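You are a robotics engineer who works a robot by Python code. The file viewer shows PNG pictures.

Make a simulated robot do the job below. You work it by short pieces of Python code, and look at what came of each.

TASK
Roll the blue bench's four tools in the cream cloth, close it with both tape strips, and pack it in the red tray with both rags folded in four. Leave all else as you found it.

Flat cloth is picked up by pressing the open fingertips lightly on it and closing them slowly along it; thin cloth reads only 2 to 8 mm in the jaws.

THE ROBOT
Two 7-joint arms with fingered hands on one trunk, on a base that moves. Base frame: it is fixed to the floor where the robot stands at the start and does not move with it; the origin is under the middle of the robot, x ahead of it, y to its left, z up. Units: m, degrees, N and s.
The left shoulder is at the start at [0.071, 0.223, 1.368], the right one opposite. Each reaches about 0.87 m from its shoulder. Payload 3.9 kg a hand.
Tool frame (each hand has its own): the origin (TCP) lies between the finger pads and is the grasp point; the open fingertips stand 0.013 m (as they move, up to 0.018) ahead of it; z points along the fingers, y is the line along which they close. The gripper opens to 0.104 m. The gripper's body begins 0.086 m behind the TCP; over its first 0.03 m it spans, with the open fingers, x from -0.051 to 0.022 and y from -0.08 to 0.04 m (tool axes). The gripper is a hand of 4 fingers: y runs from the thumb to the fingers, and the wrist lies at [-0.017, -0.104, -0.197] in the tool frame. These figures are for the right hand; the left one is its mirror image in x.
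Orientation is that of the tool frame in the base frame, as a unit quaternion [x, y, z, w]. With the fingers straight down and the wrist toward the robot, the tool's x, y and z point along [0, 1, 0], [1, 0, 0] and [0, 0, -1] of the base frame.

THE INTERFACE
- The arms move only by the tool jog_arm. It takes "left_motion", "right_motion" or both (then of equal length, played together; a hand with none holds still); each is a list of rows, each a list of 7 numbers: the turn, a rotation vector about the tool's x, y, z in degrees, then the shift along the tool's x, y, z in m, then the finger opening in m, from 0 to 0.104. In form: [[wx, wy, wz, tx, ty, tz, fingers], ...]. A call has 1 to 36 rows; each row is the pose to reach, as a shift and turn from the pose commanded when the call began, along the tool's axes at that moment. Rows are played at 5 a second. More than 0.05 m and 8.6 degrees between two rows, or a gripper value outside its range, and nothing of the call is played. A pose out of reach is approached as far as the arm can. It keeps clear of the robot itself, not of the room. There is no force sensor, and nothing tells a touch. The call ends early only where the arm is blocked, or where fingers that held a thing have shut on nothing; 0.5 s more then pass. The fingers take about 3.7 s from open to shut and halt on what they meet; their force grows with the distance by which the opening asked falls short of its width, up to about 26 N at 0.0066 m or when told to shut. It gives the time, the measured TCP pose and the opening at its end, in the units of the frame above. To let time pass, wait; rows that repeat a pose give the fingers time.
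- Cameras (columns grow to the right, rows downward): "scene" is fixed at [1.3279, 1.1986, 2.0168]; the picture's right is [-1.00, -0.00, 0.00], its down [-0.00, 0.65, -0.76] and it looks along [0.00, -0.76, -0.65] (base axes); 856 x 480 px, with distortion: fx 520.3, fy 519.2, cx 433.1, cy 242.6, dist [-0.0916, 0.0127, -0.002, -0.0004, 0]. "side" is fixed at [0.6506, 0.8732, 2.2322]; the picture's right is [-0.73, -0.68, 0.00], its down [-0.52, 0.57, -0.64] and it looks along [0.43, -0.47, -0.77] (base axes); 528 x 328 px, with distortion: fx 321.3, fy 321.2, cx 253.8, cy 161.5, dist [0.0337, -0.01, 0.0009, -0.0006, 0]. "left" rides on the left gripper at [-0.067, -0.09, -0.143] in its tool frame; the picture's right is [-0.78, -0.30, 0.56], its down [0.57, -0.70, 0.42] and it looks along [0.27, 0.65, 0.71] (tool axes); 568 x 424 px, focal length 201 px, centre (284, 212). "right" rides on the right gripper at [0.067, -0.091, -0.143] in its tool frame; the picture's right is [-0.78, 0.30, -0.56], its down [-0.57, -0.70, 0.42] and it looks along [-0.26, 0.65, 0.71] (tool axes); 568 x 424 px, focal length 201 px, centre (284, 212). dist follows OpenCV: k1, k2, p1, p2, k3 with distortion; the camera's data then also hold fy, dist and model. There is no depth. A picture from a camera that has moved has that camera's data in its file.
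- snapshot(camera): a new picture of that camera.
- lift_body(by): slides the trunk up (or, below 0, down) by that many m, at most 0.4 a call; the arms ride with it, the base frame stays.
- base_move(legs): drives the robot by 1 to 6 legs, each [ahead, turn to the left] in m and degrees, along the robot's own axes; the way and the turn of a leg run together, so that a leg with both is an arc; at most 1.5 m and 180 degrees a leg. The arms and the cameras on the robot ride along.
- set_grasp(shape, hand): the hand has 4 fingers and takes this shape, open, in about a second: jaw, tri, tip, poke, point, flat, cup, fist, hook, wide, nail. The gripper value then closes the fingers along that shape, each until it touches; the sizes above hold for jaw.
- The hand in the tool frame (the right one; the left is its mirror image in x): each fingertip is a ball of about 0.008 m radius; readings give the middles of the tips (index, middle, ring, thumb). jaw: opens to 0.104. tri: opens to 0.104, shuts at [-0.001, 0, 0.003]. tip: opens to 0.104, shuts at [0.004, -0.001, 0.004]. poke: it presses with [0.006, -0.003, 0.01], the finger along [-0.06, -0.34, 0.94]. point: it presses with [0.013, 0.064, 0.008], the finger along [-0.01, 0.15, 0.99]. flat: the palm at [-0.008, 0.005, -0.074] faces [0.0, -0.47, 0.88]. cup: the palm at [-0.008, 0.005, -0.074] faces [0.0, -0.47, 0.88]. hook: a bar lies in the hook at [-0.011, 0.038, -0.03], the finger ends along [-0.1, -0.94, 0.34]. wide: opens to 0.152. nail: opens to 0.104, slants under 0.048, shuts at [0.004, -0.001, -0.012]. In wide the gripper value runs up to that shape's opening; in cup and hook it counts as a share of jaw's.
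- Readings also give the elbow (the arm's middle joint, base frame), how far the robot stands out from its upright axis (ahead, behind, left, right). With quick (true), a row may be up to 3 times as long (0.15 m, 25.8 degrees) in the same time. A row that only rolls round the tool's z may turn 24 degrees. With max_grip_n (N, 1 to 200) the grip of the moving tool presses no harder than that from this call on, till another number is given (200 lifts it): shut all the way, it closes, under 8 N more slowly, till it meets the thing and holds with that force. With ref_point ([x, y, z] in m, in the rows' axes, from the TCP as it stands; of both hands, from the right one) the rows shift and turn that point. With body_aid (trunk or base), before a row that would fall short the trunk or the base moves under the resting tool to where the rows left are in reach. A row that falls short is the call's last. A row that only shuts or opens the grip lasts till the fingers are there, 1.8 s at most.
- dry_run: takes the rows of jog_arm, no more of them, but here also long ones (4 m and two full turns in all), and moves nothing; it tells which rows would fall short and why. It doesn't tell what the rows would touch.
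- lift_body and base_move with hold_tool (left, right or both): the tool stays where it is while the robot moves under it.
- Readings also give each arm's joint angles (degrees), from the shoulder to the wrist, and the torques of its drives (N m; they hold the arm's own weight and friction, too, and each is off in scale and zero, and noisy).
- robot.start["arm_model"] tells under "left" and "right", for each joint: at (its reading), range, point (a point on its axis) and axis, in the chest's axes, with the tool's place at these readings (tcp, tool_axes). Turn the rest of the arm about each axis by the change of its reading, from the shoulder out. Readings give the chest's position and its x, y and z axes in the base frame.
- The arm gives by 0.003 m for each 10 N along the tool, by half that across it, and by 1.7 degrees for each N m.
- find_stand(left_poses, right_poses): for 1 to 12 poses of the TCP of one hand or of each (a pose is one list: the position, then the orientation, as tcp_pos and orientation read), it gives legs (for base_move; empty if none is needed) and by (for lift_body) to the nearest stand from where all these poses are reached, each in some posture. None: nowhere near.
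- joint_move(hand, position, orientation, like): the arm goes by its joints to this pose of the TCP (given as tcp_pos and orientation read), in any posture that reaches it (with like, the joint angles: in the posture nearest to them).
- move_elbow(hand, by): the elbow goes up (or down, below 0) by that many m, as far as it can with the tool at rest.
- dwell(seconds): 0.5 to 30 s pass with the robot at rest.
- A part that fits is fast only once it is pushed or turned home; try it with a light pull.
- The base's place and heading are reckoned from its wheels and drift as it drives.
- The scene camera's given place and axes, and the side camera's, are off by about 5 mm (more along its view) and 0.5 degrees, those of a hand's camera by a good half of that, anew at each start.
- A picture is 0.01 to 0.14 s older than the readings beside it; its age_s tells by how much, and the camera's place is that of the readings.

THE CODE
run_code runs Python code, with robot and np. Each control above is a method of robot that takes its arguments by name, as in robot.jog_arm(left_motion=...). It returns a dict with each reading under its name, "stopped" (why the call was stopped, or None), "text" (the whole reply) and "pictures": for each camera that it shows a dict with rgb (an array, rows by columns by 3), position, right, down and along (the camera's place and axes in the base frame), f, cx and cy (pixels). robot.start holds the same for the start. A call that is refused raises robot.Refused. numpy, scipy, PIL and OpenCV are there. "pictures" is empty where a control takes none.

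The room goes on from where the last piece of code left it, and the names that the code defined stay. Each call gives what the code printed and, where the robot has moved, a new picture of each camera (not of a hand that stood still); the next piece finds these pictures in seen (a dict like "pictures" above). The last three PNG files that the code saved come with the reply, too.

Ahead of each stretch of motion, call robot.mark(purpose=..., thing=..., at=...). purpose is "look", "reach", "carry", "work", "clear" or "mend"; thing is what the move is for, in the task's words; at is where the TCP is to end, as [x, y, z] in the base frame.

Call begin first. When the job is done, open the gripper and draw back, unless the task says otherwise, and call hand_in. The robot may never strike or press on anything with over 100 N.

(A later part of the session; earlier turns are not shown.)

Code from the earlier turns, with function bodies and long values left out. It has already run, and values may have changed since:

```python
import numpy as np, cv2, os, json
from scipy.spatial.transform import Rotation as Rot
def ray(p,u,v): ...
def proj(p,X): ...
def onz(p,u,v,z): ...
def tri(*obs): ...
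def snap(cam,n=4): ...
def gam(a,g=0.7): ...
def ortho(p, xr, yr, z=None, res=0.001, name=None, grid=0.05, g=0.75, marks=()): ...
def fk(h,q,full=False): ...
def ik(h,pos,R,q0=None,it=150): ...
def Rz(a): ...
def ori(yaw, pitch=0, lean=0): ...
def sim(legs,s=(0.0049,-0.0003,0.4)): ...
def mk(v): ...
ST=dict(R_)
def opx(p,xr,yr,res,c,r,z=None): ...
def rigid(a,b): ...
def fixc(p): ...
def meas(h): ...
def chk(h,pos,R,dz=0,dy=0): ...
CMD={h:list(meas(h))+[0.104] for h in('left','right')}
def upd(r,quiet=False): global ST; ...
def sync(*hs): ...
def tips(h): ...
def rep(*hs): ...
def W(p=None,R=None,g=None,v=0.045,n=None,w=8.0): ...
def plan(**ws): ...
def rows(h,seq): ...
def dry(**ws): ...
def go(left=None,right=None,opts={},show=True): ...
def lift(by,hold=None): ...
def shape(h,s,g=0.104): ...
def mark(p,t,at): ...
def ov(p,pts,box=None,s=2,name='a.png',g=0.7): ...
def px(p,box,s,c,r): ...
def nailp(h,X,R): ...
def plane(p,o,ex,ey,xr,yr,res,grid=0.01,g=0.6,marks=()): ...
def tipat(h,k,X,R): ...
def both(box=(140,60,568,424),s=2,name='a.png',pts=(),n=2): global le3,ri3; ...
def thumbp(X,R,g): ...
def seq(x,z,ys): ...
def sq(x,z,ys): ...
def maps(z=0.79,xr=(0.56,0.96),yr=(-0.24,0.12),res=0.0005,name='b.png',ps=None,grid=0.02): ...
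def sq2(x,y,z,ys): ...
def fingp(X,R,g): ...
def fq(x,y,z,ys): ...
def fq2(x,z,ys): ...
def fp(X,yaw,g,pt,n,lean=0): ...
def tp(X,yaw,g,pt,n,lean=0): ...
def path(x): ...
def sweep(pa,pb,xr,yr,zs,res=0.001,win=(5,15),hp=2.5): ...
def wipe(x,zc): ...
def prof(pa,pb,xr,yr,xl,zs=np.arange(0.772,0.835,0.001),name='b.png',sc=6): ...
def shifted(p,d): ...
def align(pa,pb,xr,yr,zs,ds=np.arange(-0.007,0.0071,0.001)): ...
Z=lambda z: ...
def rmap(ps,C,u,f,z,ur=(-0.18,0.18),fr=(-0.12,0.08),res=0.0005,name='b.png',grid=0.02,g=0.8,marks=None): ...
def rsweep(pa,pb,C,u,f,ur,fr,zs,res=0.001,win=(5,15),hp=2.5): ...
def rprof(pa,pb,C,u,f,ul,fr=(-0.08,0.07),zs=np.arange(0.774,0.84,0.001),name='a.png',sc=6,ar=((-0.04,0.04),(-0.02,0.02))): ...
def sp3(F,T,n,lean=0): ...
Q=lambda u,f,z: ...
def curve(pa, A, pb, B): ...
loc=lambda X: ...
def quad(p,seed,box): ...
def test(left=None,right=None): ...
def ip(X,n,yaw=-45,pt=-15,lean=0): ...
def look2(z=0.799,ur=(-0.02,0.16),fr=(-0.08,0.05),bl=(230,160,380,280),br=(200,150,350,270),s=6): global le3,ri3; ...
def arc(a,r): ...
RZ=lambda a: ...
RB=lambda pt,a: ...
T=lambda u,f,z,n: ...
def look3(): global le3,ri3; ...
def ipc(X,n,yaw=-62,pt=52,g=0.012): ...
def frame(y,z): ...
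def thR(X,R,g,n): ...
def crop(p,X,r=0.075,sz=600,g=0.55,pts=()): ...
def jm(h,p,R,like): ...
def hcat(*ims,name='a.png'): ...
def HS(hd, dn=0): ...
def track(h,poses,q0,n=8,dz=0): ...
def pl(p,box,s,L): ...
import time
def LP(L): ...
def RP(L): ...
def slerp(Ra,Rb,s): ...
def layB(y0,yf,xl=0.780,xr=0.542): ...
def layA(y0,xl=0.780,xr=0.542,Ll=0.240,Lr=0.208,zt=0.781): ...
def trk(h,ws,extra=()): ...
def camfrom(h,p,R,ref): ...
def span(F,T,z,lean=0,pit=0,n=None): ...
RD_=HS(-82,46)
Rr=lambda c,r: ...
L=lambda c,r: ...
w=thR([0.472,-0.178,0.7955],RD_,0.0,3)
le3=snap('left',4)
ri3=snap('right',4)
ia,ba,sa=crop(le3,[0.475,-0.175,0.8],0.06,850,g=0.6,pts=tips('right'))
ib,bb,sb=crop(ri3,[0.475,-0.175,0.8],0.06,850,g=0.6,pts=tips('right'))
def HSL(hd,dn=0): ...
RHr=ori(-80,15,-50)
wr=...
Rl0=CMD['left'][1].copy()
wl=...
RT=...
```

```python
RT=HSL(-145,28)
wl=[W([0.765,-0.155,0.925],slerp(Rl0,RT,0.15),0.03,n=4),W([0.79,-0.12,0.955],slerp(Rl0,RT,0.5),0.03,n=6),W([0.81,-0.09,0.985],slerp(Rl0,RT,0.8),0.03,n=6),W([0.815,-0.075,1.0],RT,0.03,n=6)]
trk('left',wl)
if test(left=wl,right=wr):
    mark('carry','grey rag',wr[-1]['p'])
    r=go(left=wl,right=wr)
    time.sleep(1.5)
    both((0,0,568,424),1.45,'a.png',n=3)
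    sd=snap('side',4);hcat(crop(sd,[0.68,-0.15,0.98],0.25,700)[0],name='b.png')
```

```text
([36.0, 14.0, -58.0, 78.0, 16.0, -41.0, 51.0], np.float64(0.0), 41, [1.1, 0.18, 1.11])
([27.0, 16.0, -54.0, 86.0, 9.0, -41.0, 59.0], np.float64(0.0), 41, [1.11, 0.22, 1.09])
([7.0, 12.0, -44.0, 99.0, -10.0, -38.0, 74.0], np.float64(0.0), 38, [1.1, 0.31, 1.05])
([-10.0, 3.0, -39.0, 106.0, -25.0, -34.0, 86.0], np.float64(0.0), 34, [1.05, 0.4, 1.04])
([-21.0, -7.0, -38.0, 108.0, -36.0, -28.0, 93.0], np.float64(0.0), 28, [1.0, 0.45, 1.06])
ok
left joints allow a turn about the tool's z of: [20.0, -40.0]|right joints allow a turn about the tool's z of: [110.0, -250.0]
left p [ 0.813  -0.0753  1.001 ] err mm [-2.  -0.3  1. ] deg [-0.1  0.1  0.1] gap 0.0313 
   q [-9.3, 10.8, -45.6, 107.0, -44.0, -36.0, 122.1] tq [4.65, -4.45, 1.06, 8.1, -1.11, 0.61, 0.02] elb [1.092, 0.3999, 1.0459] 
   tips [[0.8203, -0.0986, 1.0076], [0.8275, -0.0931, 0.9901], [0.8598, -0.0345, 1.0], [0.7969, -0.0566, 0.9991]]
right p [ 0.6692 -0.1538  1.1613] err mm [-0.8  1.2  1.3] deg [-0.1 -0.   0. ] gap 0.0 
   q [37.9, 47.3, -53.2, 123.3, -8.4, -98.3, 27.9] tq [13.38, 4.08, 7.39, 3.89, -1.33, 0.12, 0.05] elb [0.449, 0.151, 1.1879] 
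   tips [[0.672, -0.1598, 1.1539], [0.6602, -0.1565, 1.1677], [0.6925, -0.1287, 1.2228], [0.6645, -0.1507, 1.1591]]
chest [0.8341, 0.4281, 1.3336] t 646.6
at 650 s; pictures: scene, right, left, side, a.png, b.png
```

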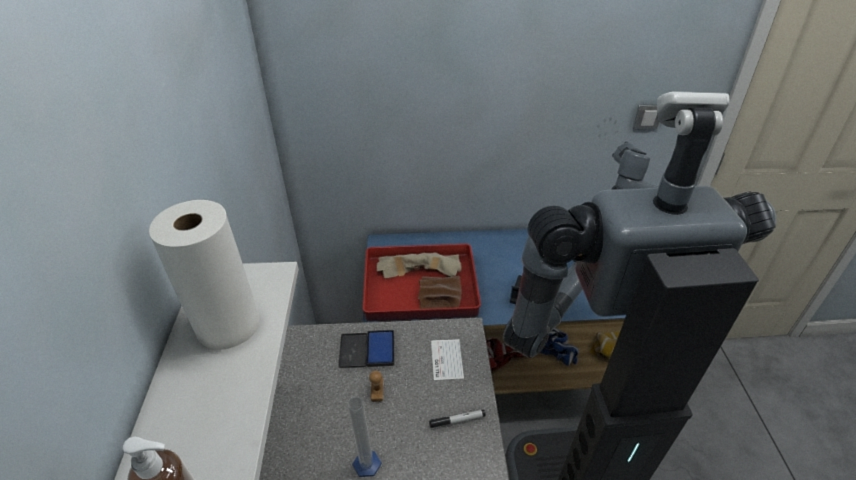

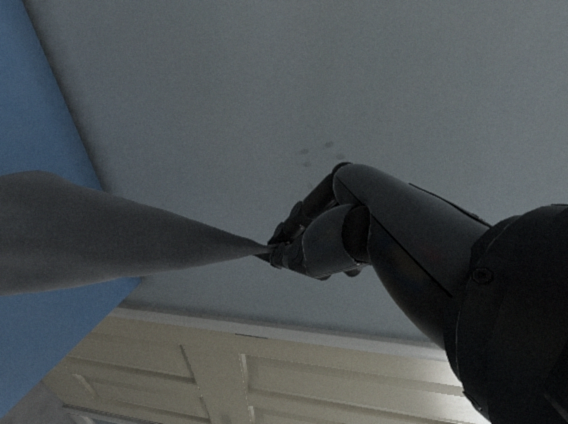

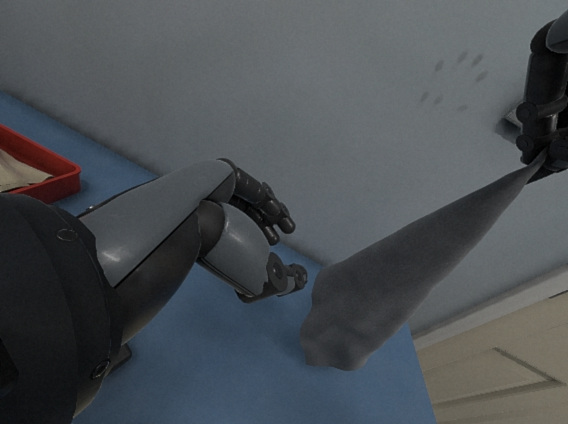

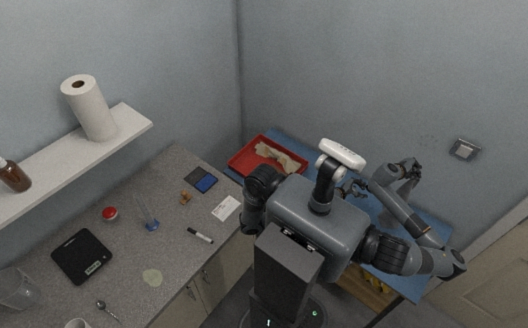

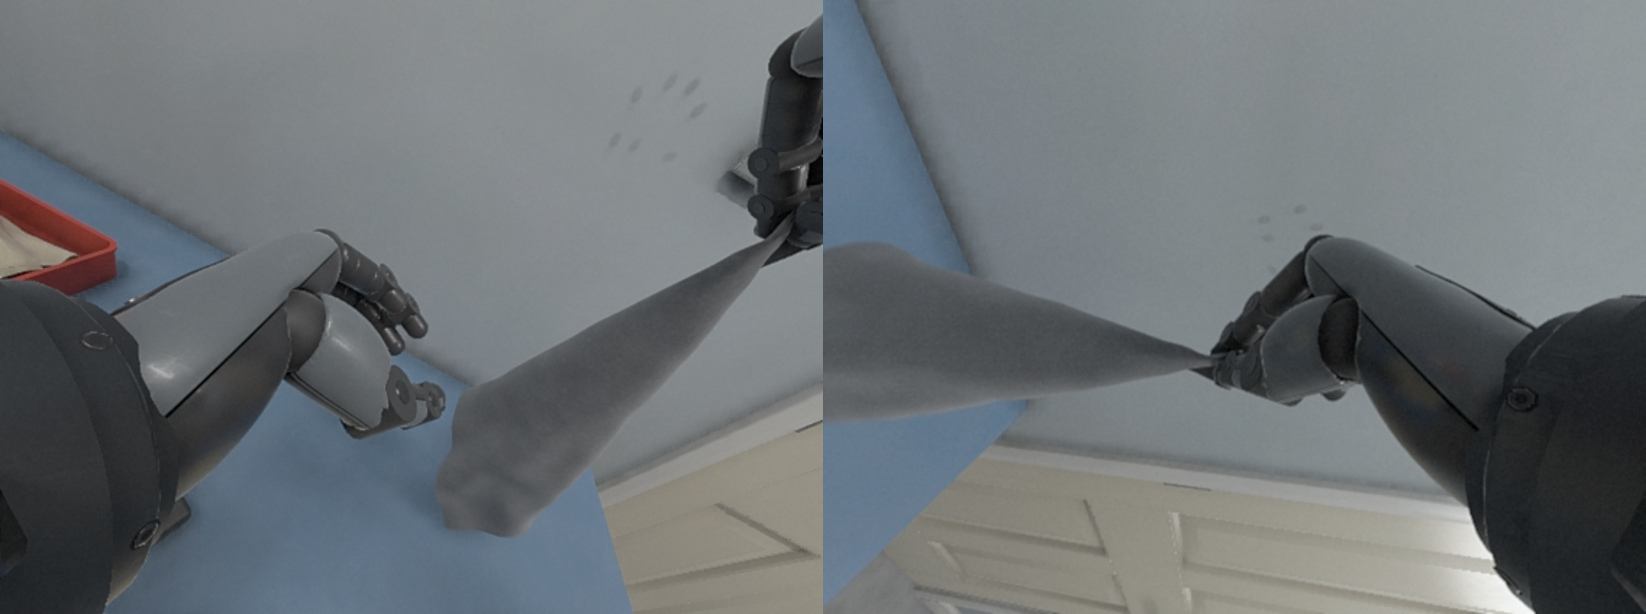

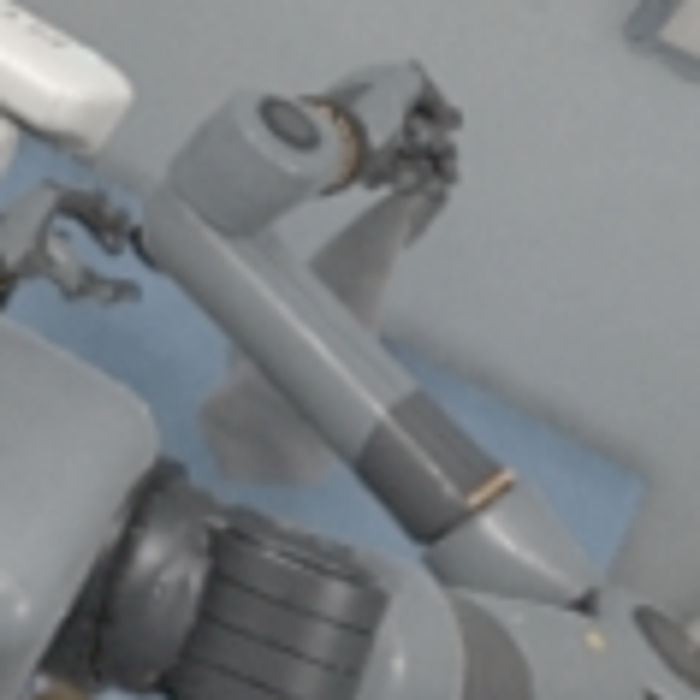

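```python
le3=snap('left',8);ri3=snap('right',8)
a=ov(le3,(),(290,120,568,390),3.2,None,g=0.5);b=ov(ri3,(),(130,170,330,320),4.5,None,g=0.4)
hcat(a,b,name='a.png');print(le3['position'],ri3['position'])
sd=snap('side',10);hcat(ov(sd,(),(360,150,440,240),11,None,g=0.7),name='b.png')
```

```text
[0.8385 0.0541 1.1276] [ 0.7751 -0.0088  1.1842]
at 650 s; pictures: a.png, b.png
```

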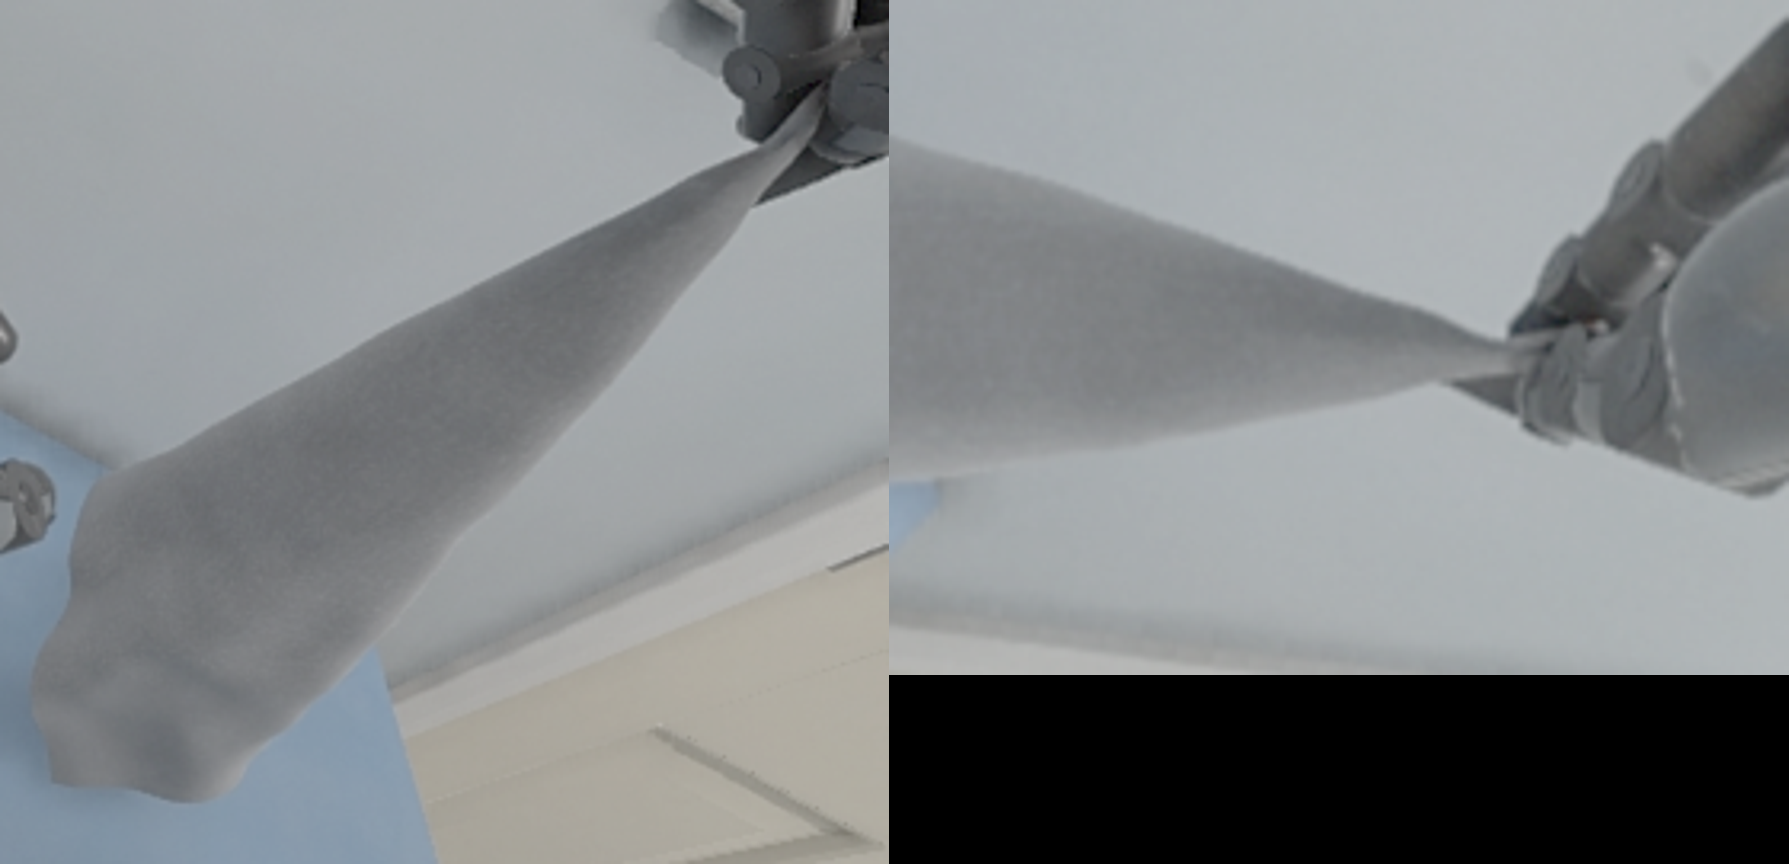

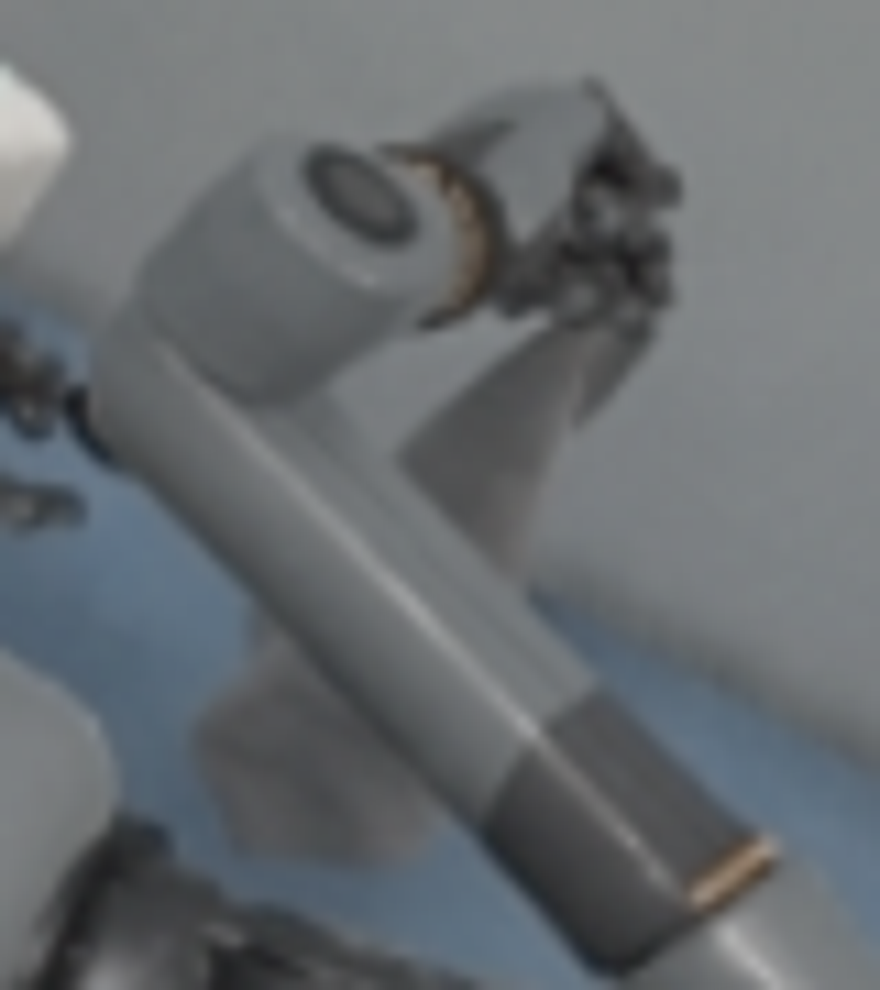

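```python
p0=CMD['right'][0].copy()
for yawend,pe in[(180,[0.72,-0.05,1.16]),(200,[0.72,-0.02,1.16]),(180,[0.70,-0.08,1.17])]:
    ws=[W(p0+(np.array(pe)-p0)*s,Rz(yawend*s)@RHr,None,n=5,w=8.5) for s in np.linspace(0,1,6)[1:]]
    print(yawend);trk('right',ws)
    try: test(right=ws)
    except Exception as e: print(e)
    R=ws[-1]['R'];print('wrist',(pe+R@[-0.017,-0.104,-0.197]).round(3),'cam',(pe+R@[0.067,-0.091,-0.143]).round(3),'z',R[:,2].round(2))
```

```text
180
([38.0, 47.0, -53.0, 123.0, -8.0, -98.0, 28.0], np.float64(0.0), 98, [0.45, 0.15, 1.19])
([22.0, 73.0, -43.0, 138.0, 2.0, -54.0, 19.0], np.float64(0.0), 54, [0.36, 0.24, 1.25])
([27.0, 98.0, -50.0, 134.0, 19.0, -0.0, 4.0], np.float64(0.0), 0, [0.33, 0.28, 1.37])
([59.0, 92.0, -82.0, 110.0, -8.0, 49.0, 17.0], np.float64(0.0), 7, [0.35, 0.23, 1.38])
([68.0, 74.0, -85.0, 85.0, -19.0, 87.0, 11.0], np.float64(0.0), 54, [0.39, 0.15, 1.35])
([94.0, 53.0, -119.0, 68.0, -15.0, 112.0, -17.0], np.float64(0.0), 91, [0.49, 0.07, 1.4])
right hand would fall short: row 25 (row 25: joint 4 at its end (1 is at the shoulder); short by 0.003 m and 242.0 degrees; another posture of the arm reaches the last pose; with body_aid the robot looks for a place from which the rows are in reach)
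wrist [ 0.634 -0.219  1.278] cam [ 0.613 -0.196  1.182] z [ 0.68  0.38 -0.62]
200
([38.0, 47.0, -53.0, 123.0, -8.0, -98.0, 28.0], np.float64(0.0), 98, [0.45, 0.15, 1.19])
([20.0, 76.0, -41.0, 139.0, 3.0, -48.0, 18.0], np.float64(0.0), 48, [0.35, 0.25, 1.26])
([38.0, 101.0, -63.0, 130.0, 10.0, 13.0, 10.0], np.float64(0.0), 2, [0.34, 0.28, 1.39])
([54.0, 88.0, -74.0, 103.0, -15.0, 63.0, 18.0], np.float64(0.0), 20, [0.35, 0.21, 1.36])
([66.0, 67.0, -79.0, 79.0, -27.0, 101.0, 8.0], np.float64(0.0), 68, [0.41, 0.13, 1.33])
([111.0, 42.0, -144.0, 74.0, -13.0, 112.0, -39.0], np.float64(0.06), 106, [0.58, 0.07, 1.47])
right hand would fall short: row 23 (row 23: joint 4 at its end (1 is at the shoulder); short by 0.005 m and 239.0 degrees; another posture of the arm reaches the last pose; with body_aid the robot looks for a place from which the rows are in reach)
wrist [ 0.697 -0.208  1.278] cam [ 0.669 -0.194  1.182] z [ 0.51  0.59 -0.62]
180
([38.0, 47.0, -53.0, 123.0, -8.0, -98.0, 28.0], np.float64(0.0), 98, [0.45, 0.15, 1.19])
([22.0, 73.0, -42.0, 137.0, 3.0, -53.0, 18.0], np.float64(0.0), 53, [0.36, 0.24, 1.25])
([35.0, 99.0, -57.0, 132.0, 24.0, 2.0, 1.0], np.float64(0.0), 2, [0.34, 0.27, 1.38])
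([66.0, 91.0, -88.0, 105.0, -6.0, 52.0, 16.0], np.float64(0.0), 9, [0.35, 0.22, 1.38])
([73.0, 72.0, -90.0, 78.0, -16.0, 91.0, 8.0], np.float64(0.0), 57, [0.4, 0.13, 1.36])
([109.0, 44.0, -144.0, 66.0, 2.0, 112.0, -33.0], np.float64(0.017), 96, [0.53, 0.07, 1.44])
right hand would fall short: row 25 (row 25: joint 4 at its end (1 is at the shoulder); short by 0.002 m and 257.0 degrees; the last pose is in reach with the trunk moved by 0.05 m; with body_aid the robot looks for a place from which the rows are in reach)
wrist [ 0.614 -0.249  1.288] cam [ 0.593 -0.226  1.192] z [ 0.68  0.38 -0.62]
at 650 s; pictures: scene, side
```

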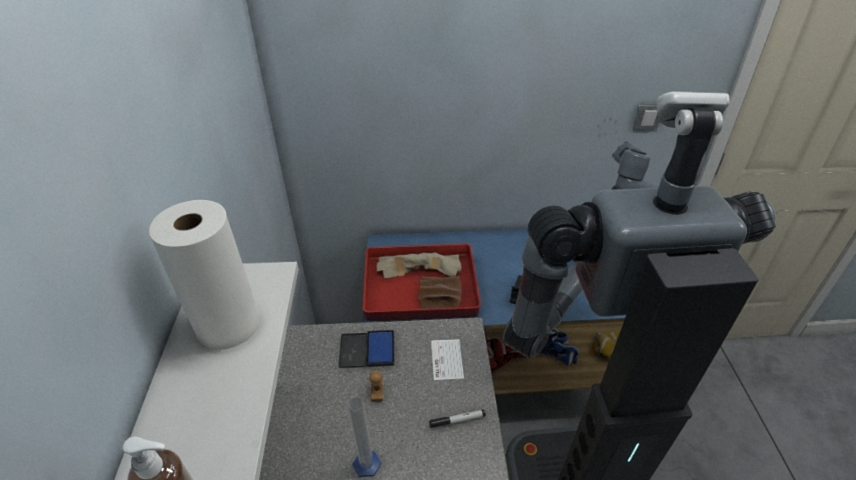

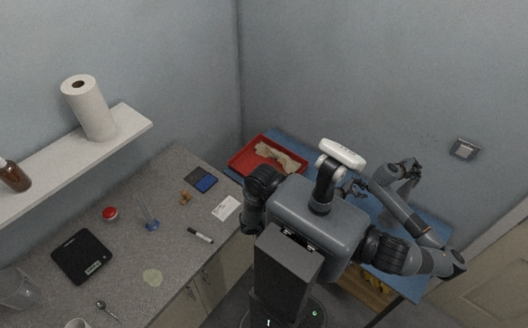

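```python
for dz in(0,0.1,0.18):
  for R,nm in[(ori(-170,10,0),'-170,0'),(ori(-170,10,-20),'-170,-20'),(ori(-160,15,-35),'-160,-35'),(ori(-185,10,-10),'-185,-10')]:
    for pe in([0.66,-0.13,1.15],[0.58,-0.10,1.15]):
      print(dz,nm,pe,track('right',[meas('right'),(np.array(pe),R)],ST['right_joint angles'],n=12,dz=dz)[1])
```

```text
0 -170,0 [0.66, -0.13, 1.15] ([34.0, -20.0, -0.0, 89.0, -70.0, -112.0, 68.0], np.float64(0.018), 103, [0.74, 0.19, 1.12])
0 -170,0 [0.58, -0.1, 1.15] ([29.0, -18.0, 4.0, 101.0, -71.0, -111.0, 58.0], np.float64(0.0), 103, [0.72, 0.2, 1.1])
0 -170,-20 [0.66, -0.13, 1.15] ([46.0, -20.0, 16.0, 71.0, -77.0, -110.0, 56.0], np.float64(0.061), 104, [0.75, 0.15, 1.16])
0 -170,-20 [0.58, -0.1, 1.15] ([40.0, -20.0, 17.0, 86.0, -81.0, -111.0, 45.0], np.float64(0.016), 104, [0.74, 0.17, 1.13])
0 -160,-35 [0.66, -0.13, 1.15] ([45.0, -20.0, 10.0, 68.0, -83.0, -112.0, 41.0], np.float64(0.032), 104, [0.75, 0.15, 1.15])
0 -160,-35 [0.58, -0.1, 1.15] ([37.0, -17.0, 9.0, 83.0, -84.0, -112.0, 31.0], np.float64(0.0), 104, [0.73, 0.17, 1.12])
0 -185,-10 [0.66, -0.13, 1.15] ([51.0, -20.0, 22.0, 67.0, -78.0, -112.0, 73.0], np.float64(0.072), 105, [0.75, 0.14, 1.17])
0 -185,-10 [0.58, -0.1, 1.15] ([42.0, -20.0, 21.0, 85.0, -82.0, -112.0, 61.0], np.float64(0.036), 104, [0.74, 0.16, 1.14])
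0.1 -170,0 [0.66, -0.13, 1.15] ([25.0, -17.0, -7.0, 85.0, -62.0, -110.0, 81.0], np.float64(0.0), 94, [0.72, 0.22, 1.19])
0.1 -170,0 [0.58, -0.1, 1.15] ([17.0, -6.0, -9.0, 98.0, -54.0, -112.0, 76.0], np.float64(0.0), 94, [0.66, 0.24, 1.17])
0.1 -170,-20 [0.66, -0.13, 1.15] ([37.0, -20.0, 8.0, 67.0, -69.0, -112.0, 69.0], np.float64(0.019), 96, [0.74, 0.18, 1.23])
0.1 -170,-20 [0.58, -0.1, 1.15] ([29.0, -19.0, 10.0, 82.0, -73.0, -110.0, 58.0], np.float64(0.0), 95, [0.73, 0.2, 1.2])
0.1 -160,-35 [0.66, -0.13, 1.15] ([38.0, -20.0, 6.0, 60.0, -76.0, -112.0, 55.0], np.float64(0.006), 96, [0.74, 0.17, 1.23])
0.1 -160,-35 [0.58, -0.1, 1.15] ([27.0, -15.0, 3.0, 77.0, -75.0, -109.0, 45.0], np.float64(0.0), 95, [0.71, 0.2, 1.2])
0.1 -185,-10 [0.66, -0.13, 1.15] ([39.0, -20.0, 13.0, 65.0, -68.0, -112.0, 86.0], np.float64(0.039), 96, [0.74, 0.17, 1.23])
0.1 -185,-10 [0.58, -0.1, 1.15] ([31.0, -20.0, 14.0, 81.0, -73.0, -112.0, 75.0], np.float64(0.006), 96, [0.73, 0.2, 1.21])
0.18 -170,0 [0.66, -0.13, 1.15] ([21.0, -5.0, -20.0, 79.0, -44.0, -111.0, 97.0], np.float64(0.0), 88, [0.66, 0.22, 1.25])
0.18 -170,0 [0.58, -0.1, 1.15] ([13.0, 8.0, -21.0, 94.0, -36.0, -112.0, 94.0], np.float64(0.0), 87, [0.6, 0.25, 1.24])
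0.18 -170,-20 [0.66, -0.13, 1.15] ([34.0, -17.0, 3.0, 59.0, -61.0, -111.0, 80.0], np.float64(0.0), 89, [0.73, 0.18, 1.3])
0.18 -170,-20 [0.58, -0.1, 1.15] ([23.0, -10.0, -0.0, 75.0, -58.0, -110.0, 71.0], np.float64(0.0), 88, [0.68, 0.22, 1.26])
0.18 -160,-35 [0.66, -0.13, 1.15] ([36.0, -15.0, -1.0, 50.0, -64.0, -111.0, 68.0], np.float64(0.0), 89, [0.72, 0.17, 1.3])
0.18 -160,-35 [0.58, -0.1, 1.15] ([24.0, -8.0, -6.0, 68.0, -61.0, -110.0, 59.0], np.float64(0.0), 88, [0.67, 0.21, 1.26])
0.18 -185,-10 [0.66, -0.13, 1.15] ([36.0, -20.0, 10.0, 59.0, -63.0, -112.0, 96.0], np.float64(0.003), 89, [0.74, 0.18, 1.3])
0.18 -185,-10 [0.58, -0.1, 1.15] ([25.0, -14.0, 5.0, 74.0, -61.0, -112.0, 87.0], np.float64(0.0), 89, [0.7, 0.21, 1.27])
at 650 s; pictures: none, as the robot has not moved
```

```python
def HR(hd,dn,roll): return HS(hd,dn)@Rot.from_euler('z',roll,degrees=True).as_matrix()
print(HR(-20,0,90).round(2))
for hd,dn,roll in[(-20,0,60),(-20,0,90),(-40,0,90),(-20,25,90),(-40,25,75),(0,20,70),(-20,20,120)]:
    R=HR(hd,dn,roll)
    for pe in([0.74,-0.13,1.16],):
        mid=HS(-60,25)
        t=track('right',[meas('right'),(np.array([0.69,-0.16,1.16]),ori(-110,30,0)),(np.array([0.70,-0.15,1.16]),mid),(np.array(pe),R)],ST['right_joint angles'],n=12)
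        print(hd,dn,roll,t[-1],max(x[1] for x in t))
print(t)
```

```text
[[-0.34 -0.    0.94]
 [-0.94 -0.   -0.34]
 [ 0.   -1.    0.  ]]
-20 0 60 ([4.0, 7.0, 0.0, 131.0, 43.0, -83.0, 117.0], np.float64(0.0), 69, [0.58, 0.29, 1.05]) 0.0
-20 0 90 ([18.0, -5.0, 13.0, 122.0, 47.0, -112.0, 134.0], np.float64(0.0), 72, [0.65, 0.23, 1.07]) 0.0
-40 0 90 ([10.0, -17.0, 4.0, 131.0, 23.0, -102.0, 141.0], np.float64(0.0), 71, [0.7, 0.28, 1.06]) 0.0
-20 25 90 ([26.0, 26.0, -7.0, 122.0, 58.0, -112.0, 159.0], np.float64(0.0), 74, [0.51, 0.18, 1.11]) 0.0
-40 25 75 ([21.0, -20.0, 4.0, 121.0, -23.0, -110.0, 115.0], np.float64(0.02), 73, [0.73, 0.25, 1.08]) 0.02
0 20 70 ([24.0, 17.0, 1.0, 118.0, 53.0, -110.0, 116.0], np.float64(0.0), 72, [0.55, 0.19, 1.09]) 0.0
-20 20 120 ([27.0, 24.0, 1.0, 108.0, 76.0, -112.0, 169.0], np.float64(0.261), 77, [0.52, 0.17, 1.12]) 0.261
[([38.0, 47.0, -53.0, 123.0, -8.0, -98.0, 28.0], np.float64(0.0), 98, [0.45, 0.15, 1.19]), ([25.0, 35.0, -40.0, 123.0, -20.0, -94.0, 69.0], np.float64(0.0), 94, [0.48, 0.19, 1.12]), ([0.0, 18.0, -29.0, 127.0, -34.0, -68.0, 122.0], np.float64(0.0), 68, [0.54, 0.32, 1.05]), ([27.0, 24.0, 1.0, 108.0, 76.0, -112.0, 169.0], np.float64(0.261), 77, [0.52, 0.17, 1.12])]
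at 650 s; pictures: none, as the robot has not moved
```

```python
for R,nm in[(ori(-170,-20,0),'-170,-20,0'),(ori(-170,-20,-15),'-170,-20,-15'),(ori(-160,-10,-20),'-160,-10,-20'),(ori(-180,-20,10),'-180,-20,10'),(ori(-150,0,-30),'-150,0,-30')]:
  for pe in([0.66,-0.15,1.14],[0.60,-0.16,1.14],[0.62,-0.08,1.14]):
    ws=[W(p0+(np.array(pe)-p0)*s,slerp(RHr,R,s),None,n=4,w=8.5) for s in np.linspace(0,1,5)[1:]]
    o=plan(right=ws);rr=robot.dry_run(right_motion=rows('right',o['right']))
    t=track('right',[meas('right'),(np.array(pe),R)],ST['right_joint angles'],n=12)[1]
    print(nm,pe,t[0],t[1],t[3],'|',rr['text'].split('\n')[0][:230])
```

```text
-170,-20,0 [0.66, -0.15, 1.14] [50.0, -20.0, 26.0, 83.0, -50.0, -112.0, 64.0] 0.048 [0.75, 0.14, 1.17] | every row is in reach
-170,-20,0 [0.6, -0.16, 1.14] [56.0, -20.0, 38.0, 85.0, -57.0, -112.0, 55.0] 0.011 [0.75, 0.12, 1.18] | every row is in reach
-170,-20,0 [0.62, -0.08, 1.14] [30.0, -20.0, 15.0, 106.0, -48.0, -111.0, 58.0] 0.077 [0.73, 0.2, 1.11] | every row is in reach
-170,-20,-15 [0.66, -0.15, 1.14] [66.0, -20.0, 46.0, 67.0, -70.0, -112.0, 57.0] 0.117 [0.76, 0.12, 1.2] | every row is in reach
-170,-20,-15 [0.6, -0.16, 1.14] [72.0, -20.0, 60.0, 68.0, -77.0, -112.0, 52.0] 0.009 [0.76, 0.1, 1.24] | every row is in reach
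-170,-20,-15 [0.62, -0.08, 1.14] [44.0, -20.0, 16.0, 84.0, -50.0, -112.0, 46.0] 0.08 [0.76, 0.09, 1.25] | every row is in reach
-160,-10,-20 [0.66, -0.15, 1.14] [66.0, -20.0, 42.0, 59.0, -73.0, -112.0, 52.0] 0.041 [0.76, 0.11, 1.22] | every row is in reach
-160,-10,-20 [0.6, -0.16, 1.14] [61.0, -20.0, 40.0, 69.0, -74.0, -112.0, 44.0] 0.002 [0.75, 0.11, 1.2] | every row is in reach
-160,-10,-20 [0.62, -0.08, 1.14] [44.0, -20.0, 25.0, 86.0, -68.0, -111.0, 39.0] 0.075 [0.74, 0.15, 1.15] | every row is in reach
-180,-20,10 [0.66, -0.15, 1.14] [38.0, -20.0, 13.0, 96.0, -45.0, -111.0, 79.0] 0.037 [0.74, 0.17, 1.13] | every row is in reach
-180,-20,10 [0.6, -0.16, 1.14] [46.0, -20.0, 26.0, 95.0, -49.0, -111.0, 69.0] 0.011 [0.74, 0.15, 1.15] | every row is in reach
-180,-20,10 [0.62, -0.08, 1.14] [22.0, -20.0, 5.0, 115.0, -46.0, -112.0, 73.0] 0.053 [0.73, 0.23, 1.09] | every row is in reach
-150,0,-30 [0.66, -0.15, 1.14] [52.0, -20.0, 19.0, 65.0, -73.0, -112.0, 40.0] 0.024 [0.75, 0.13, 1.18] | every row is in reach
-150,0,-30 [0.6, -0.16, 1.14] [51.0, -16.0, 20.0, 69.0, -71.0, -112.0, 35.0] 0.0 [0.73, 0.13, 1.17] | every row is in reach
-150,0,-30 [0.62, -0.08, 1.14] [34.0, -20.0, 8.0, 90.0, -74.0, -112.0, 29.0] 0.035 [0.74, 0.19, 1.12] | every row is in reach
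at 650 s; pictures: scene, side
```

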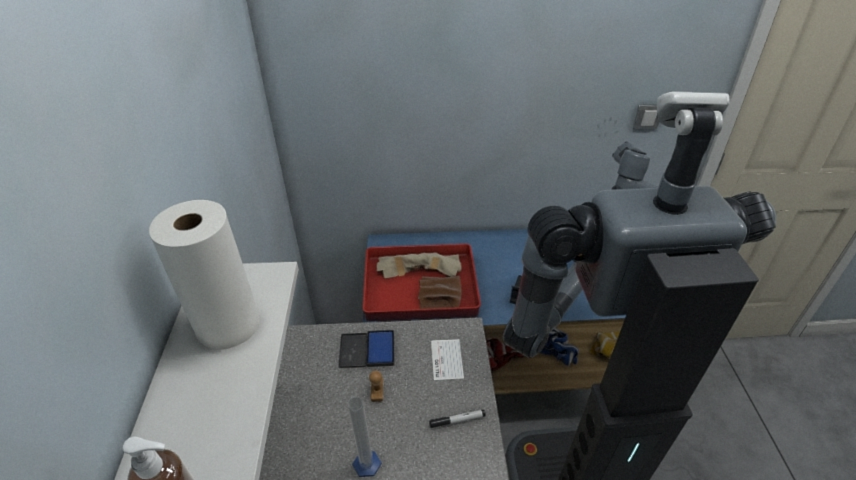

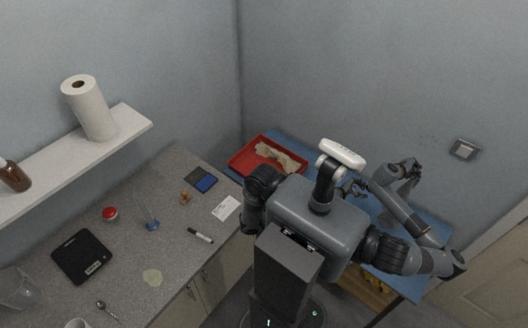

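```python
for R,nm in[(ori(-180,-10,-20),'-180,-10,-20'),(ori(-190,-10,-20),'-190'),(ori(-200,-10,-10),'-200'),(ori(-180,0,-35),'-180,0,-35')]:
  for pe in([0.66,-0.13,1.14],):
    ws=[W(p0+(np.array(pe)-p0)*s,slerp(RHr,R,s),None,n=4,w=8.5) for s in np.linspace(0,1,5)[1:]]
    o=plan(right=ws);rr=robot.dry_run(right_motion=rows('right',o['right']))
    print(nm,rr['text'].split('\n')[0][:260])
print(rr['text'][:1500])
# global IK
c=np.array(ST['chest position']);Rc=np.array(ST['chest axes']).T
for R in[ori(-180,-10,-20),ori(-170,-20,-15)]:
  for q0 in([60,100,-60,110,10,-90,60],[30,120,-30,120,30,-90,60],[90,80,-90,100,0,-100,90],[20,90,0,120,60,-90,60]):
    q,e,pts=ik('right',Rc.T@(np.array([0.66,-0.13,1.14])-c),Rc.T@R,np.array(q0,float));print(q.round(0),round(e,3),(Rc@pts[3]+c).round(2))
```

```text
-180,-10,-20 every row is in reach
-190 every row is in reach
-200 every row is in reach
-180,0,-35 every row is in reach
every row is in reach
right fingertips at the last pose, as now bent (base frame): [[0.655, -0.132, 1.133], [0.659, -0.118, 1.144], [0.663, -0.141, 1.211], [0.664, -0.126, 1.139]]
[ 108.   50. -110.   91.  115. -100.  138.] 0.0 [0.53 0.08 1.47]
[-63. 141.  67. 113. 110. -91. 139.] 0.116 [0.43 0.19 1.48]
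[ 107.   51. -108.   91.  113. -101.  139.] 0.0 [0.52 0.08 1.46]
[  95.   54.  -92.   92.  104. -110.  142.] 0.0 [0.5  0.07 1.42]
[ 104.   60. -103.   99.  108.  -94.  133.] 0.0 [0.48 0.09 1.46]
[-63. 144.  65. 109. 110. -84. 131.] 0.074 [0.44 0.18 1.48]
[ 102.   61. -100.   99.  107.  -95.  134.] 0.0 [0.48 0.09 1.45]
[  81.   61.  -75.  100.   95. -109.  136.] 0.0 [0.45 0.09 1.38]
at 650 s; pictures: scene, side
```

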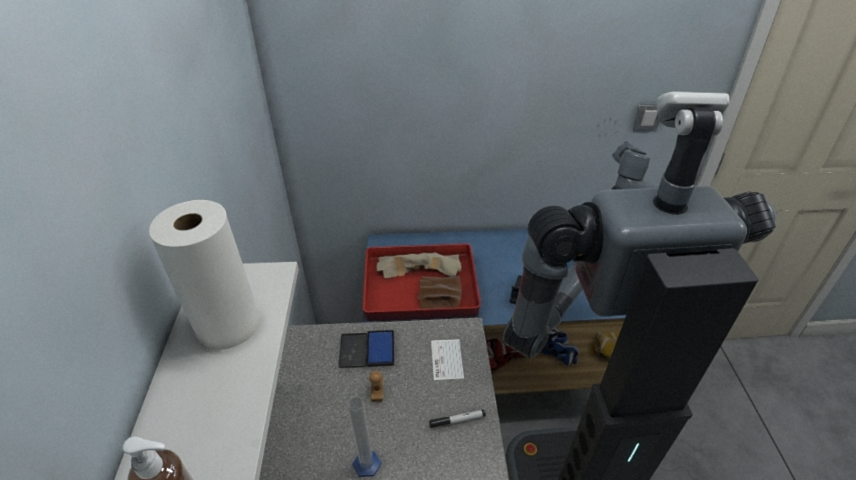

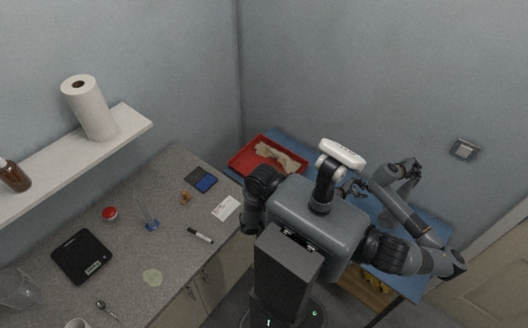

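```python
RH3=ori(-185,-8,-24);pe=np.array([0.69,-0.09,1.155])
ws=[W(p0+(pe-p0)*s,slerp(RHr,RH3,s),None,n=5,w=8.5) for s in np.linspace(0,1,5)[1:]]
if test(right=ws):
    mark('work','grey rag',pe)
    r=go(right=ws)
    time.sleep(2)
    le3=snap('left',4);ri3=snap('right',4)
    hcat(ov(le3,(),(200,20,568,424),2.2,None,g=0.55),ov(ri3,(),(0,80,368,424),2.2,None,g=0.5),name='a.png')
    sd=snap('side',6);hcat(ov(sd,(),(350,150,440,240),10,None,g=0.7),name='b.png')
```

```text
ok
right joints allow a turn about the tool's z of: [50.0, -250.0]
right p [ 0.6895 -0.0895  1.1557] err mm [-0.5  0.5  0.7] deg [-0.1  0.  -0.1] gap 0.0 
   q [113.5, 48.1, -112.4, 93.8, 124.8, -101.9, 145.1] tq [17.43, 4.74, 6.7, -4.29, -0.71, -0.62, 0.06] elb [0.5451, 0.0799, 1.4881] 
   tips [[0.6824, -0.0921, 1.1467], [0.6921, -0.0782, 1.1572], [0.685, -0.0878, 1.2259], [0.6929, -0.0888, 1.1538]]
chest [0.8339, 0.428, 1.3333] t 655.9
at 659 s; pictures: scene, right, side, a.png, b.png
```

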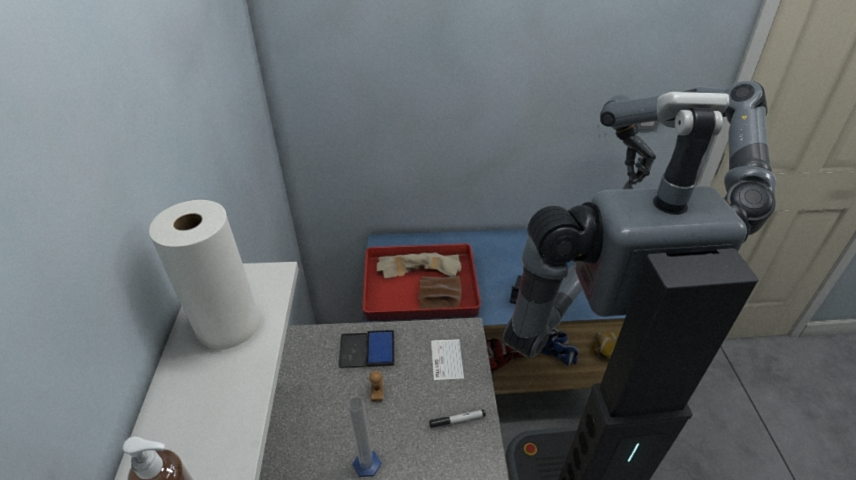

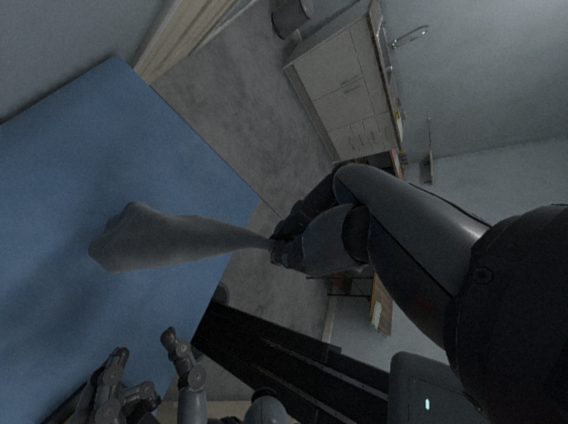

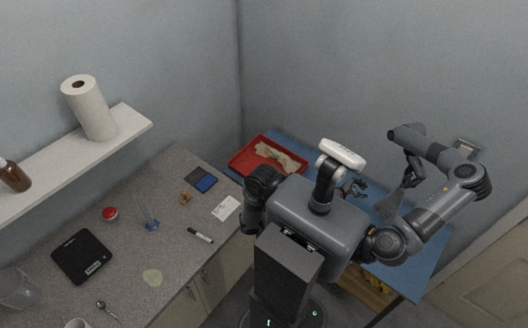

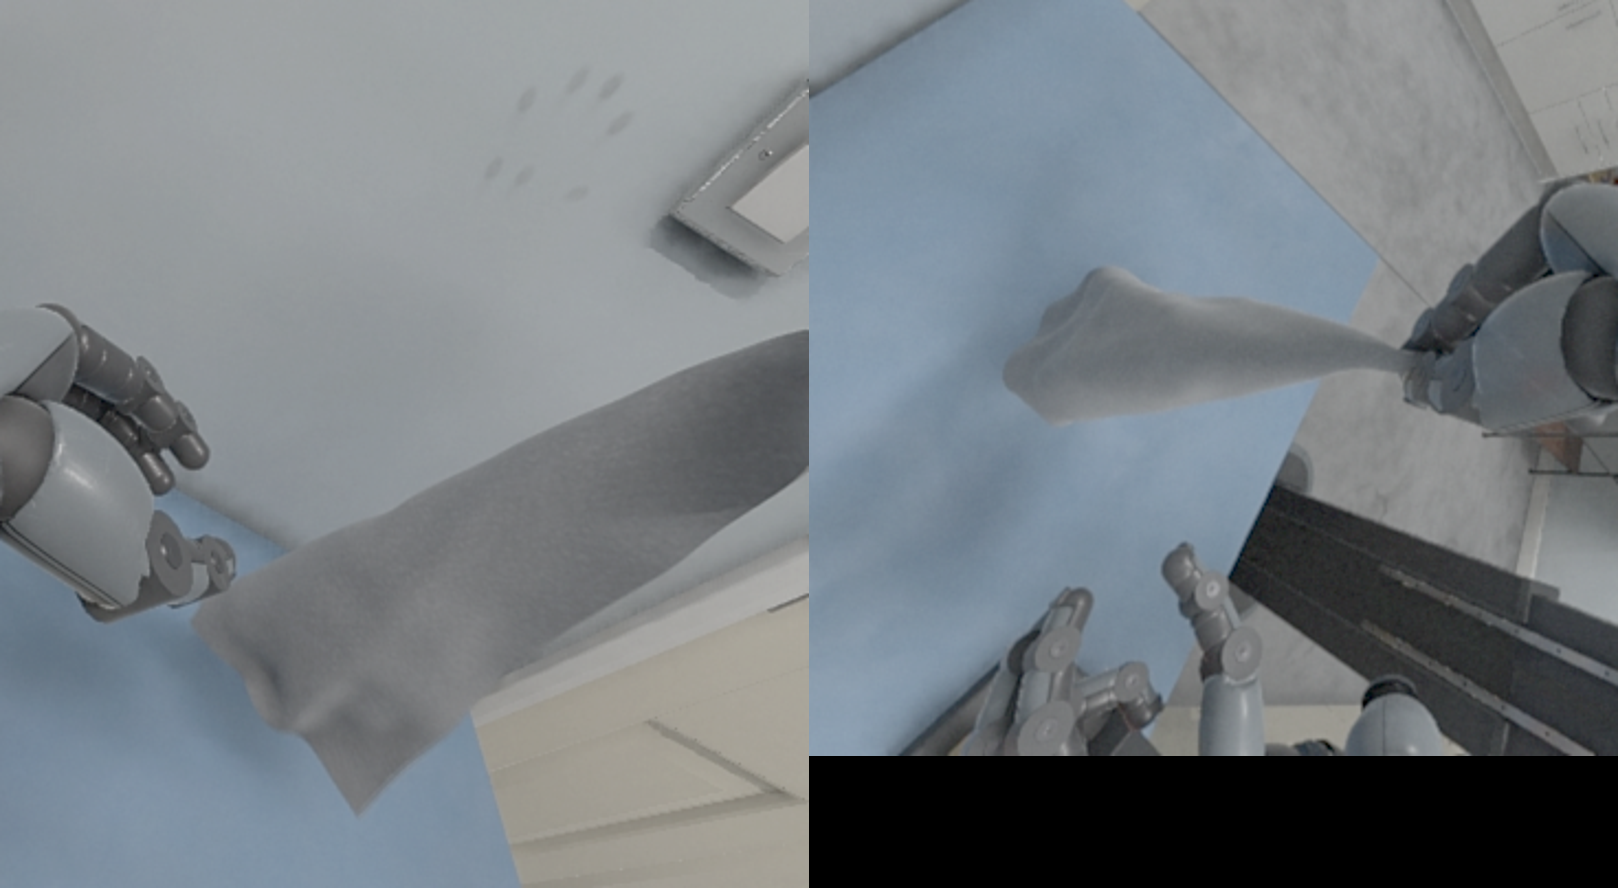

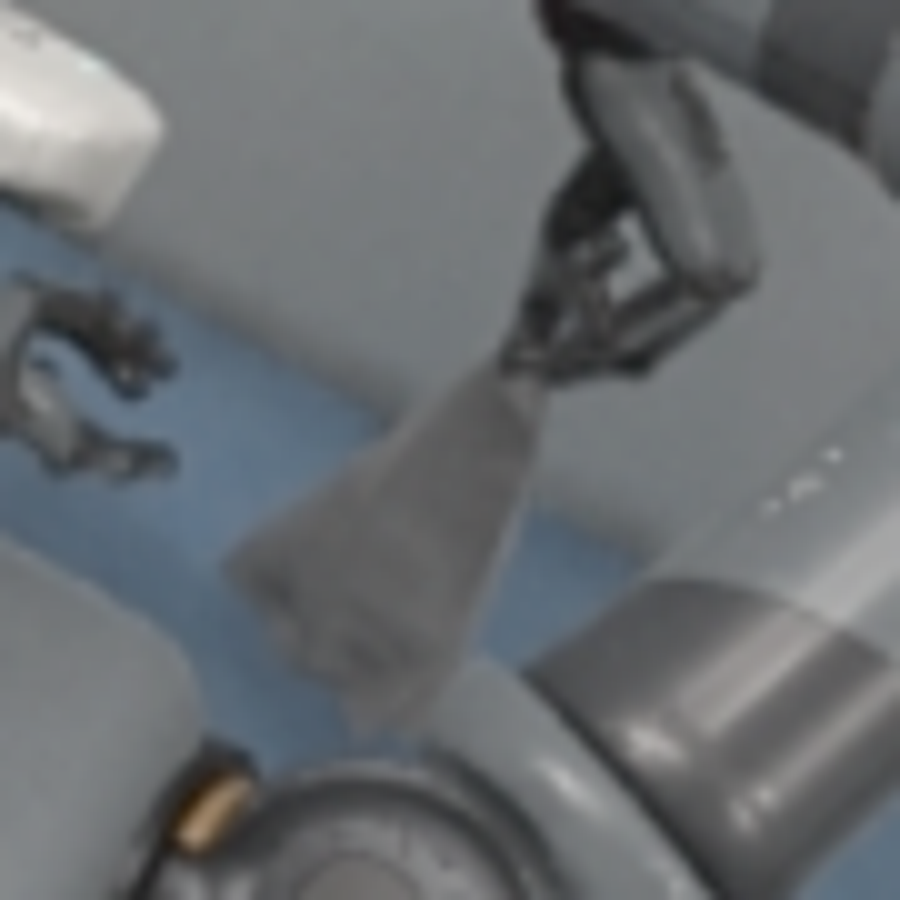

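```python
le3=snap('left',10);ri3=snap('right',10);sc=snap('scene',10);sd=snap('side',12)
def enh(im,lo,hi): return np.clip((im.astype(float)-lo)/(hi-lo)*255,0,255).astype(np.uint8)
bl=(270,150,568,410);br=(70,180,300,300)
a=ov(le3,(),bl,3.4,None,g=1.0);b=ov(ri3,(),br,3.4,None,g=1.0)
hcat(enh(a,30,125),enh(b,25,115),name='a.png')
hcat(enh(ov(sc,(),(600,130,670,200),11,None,g=1),20,150),enh(ov(sd,(),(365,170,425,230),13,None,g=1),30,130),name='b.png')
print(le3['position'],ri3['position'])
```

```text
[0.8385 0.0539 1.1273] [ 0.7474 -0.2189  1.2698]
at 659 s; pictures: a.png, b.png
```

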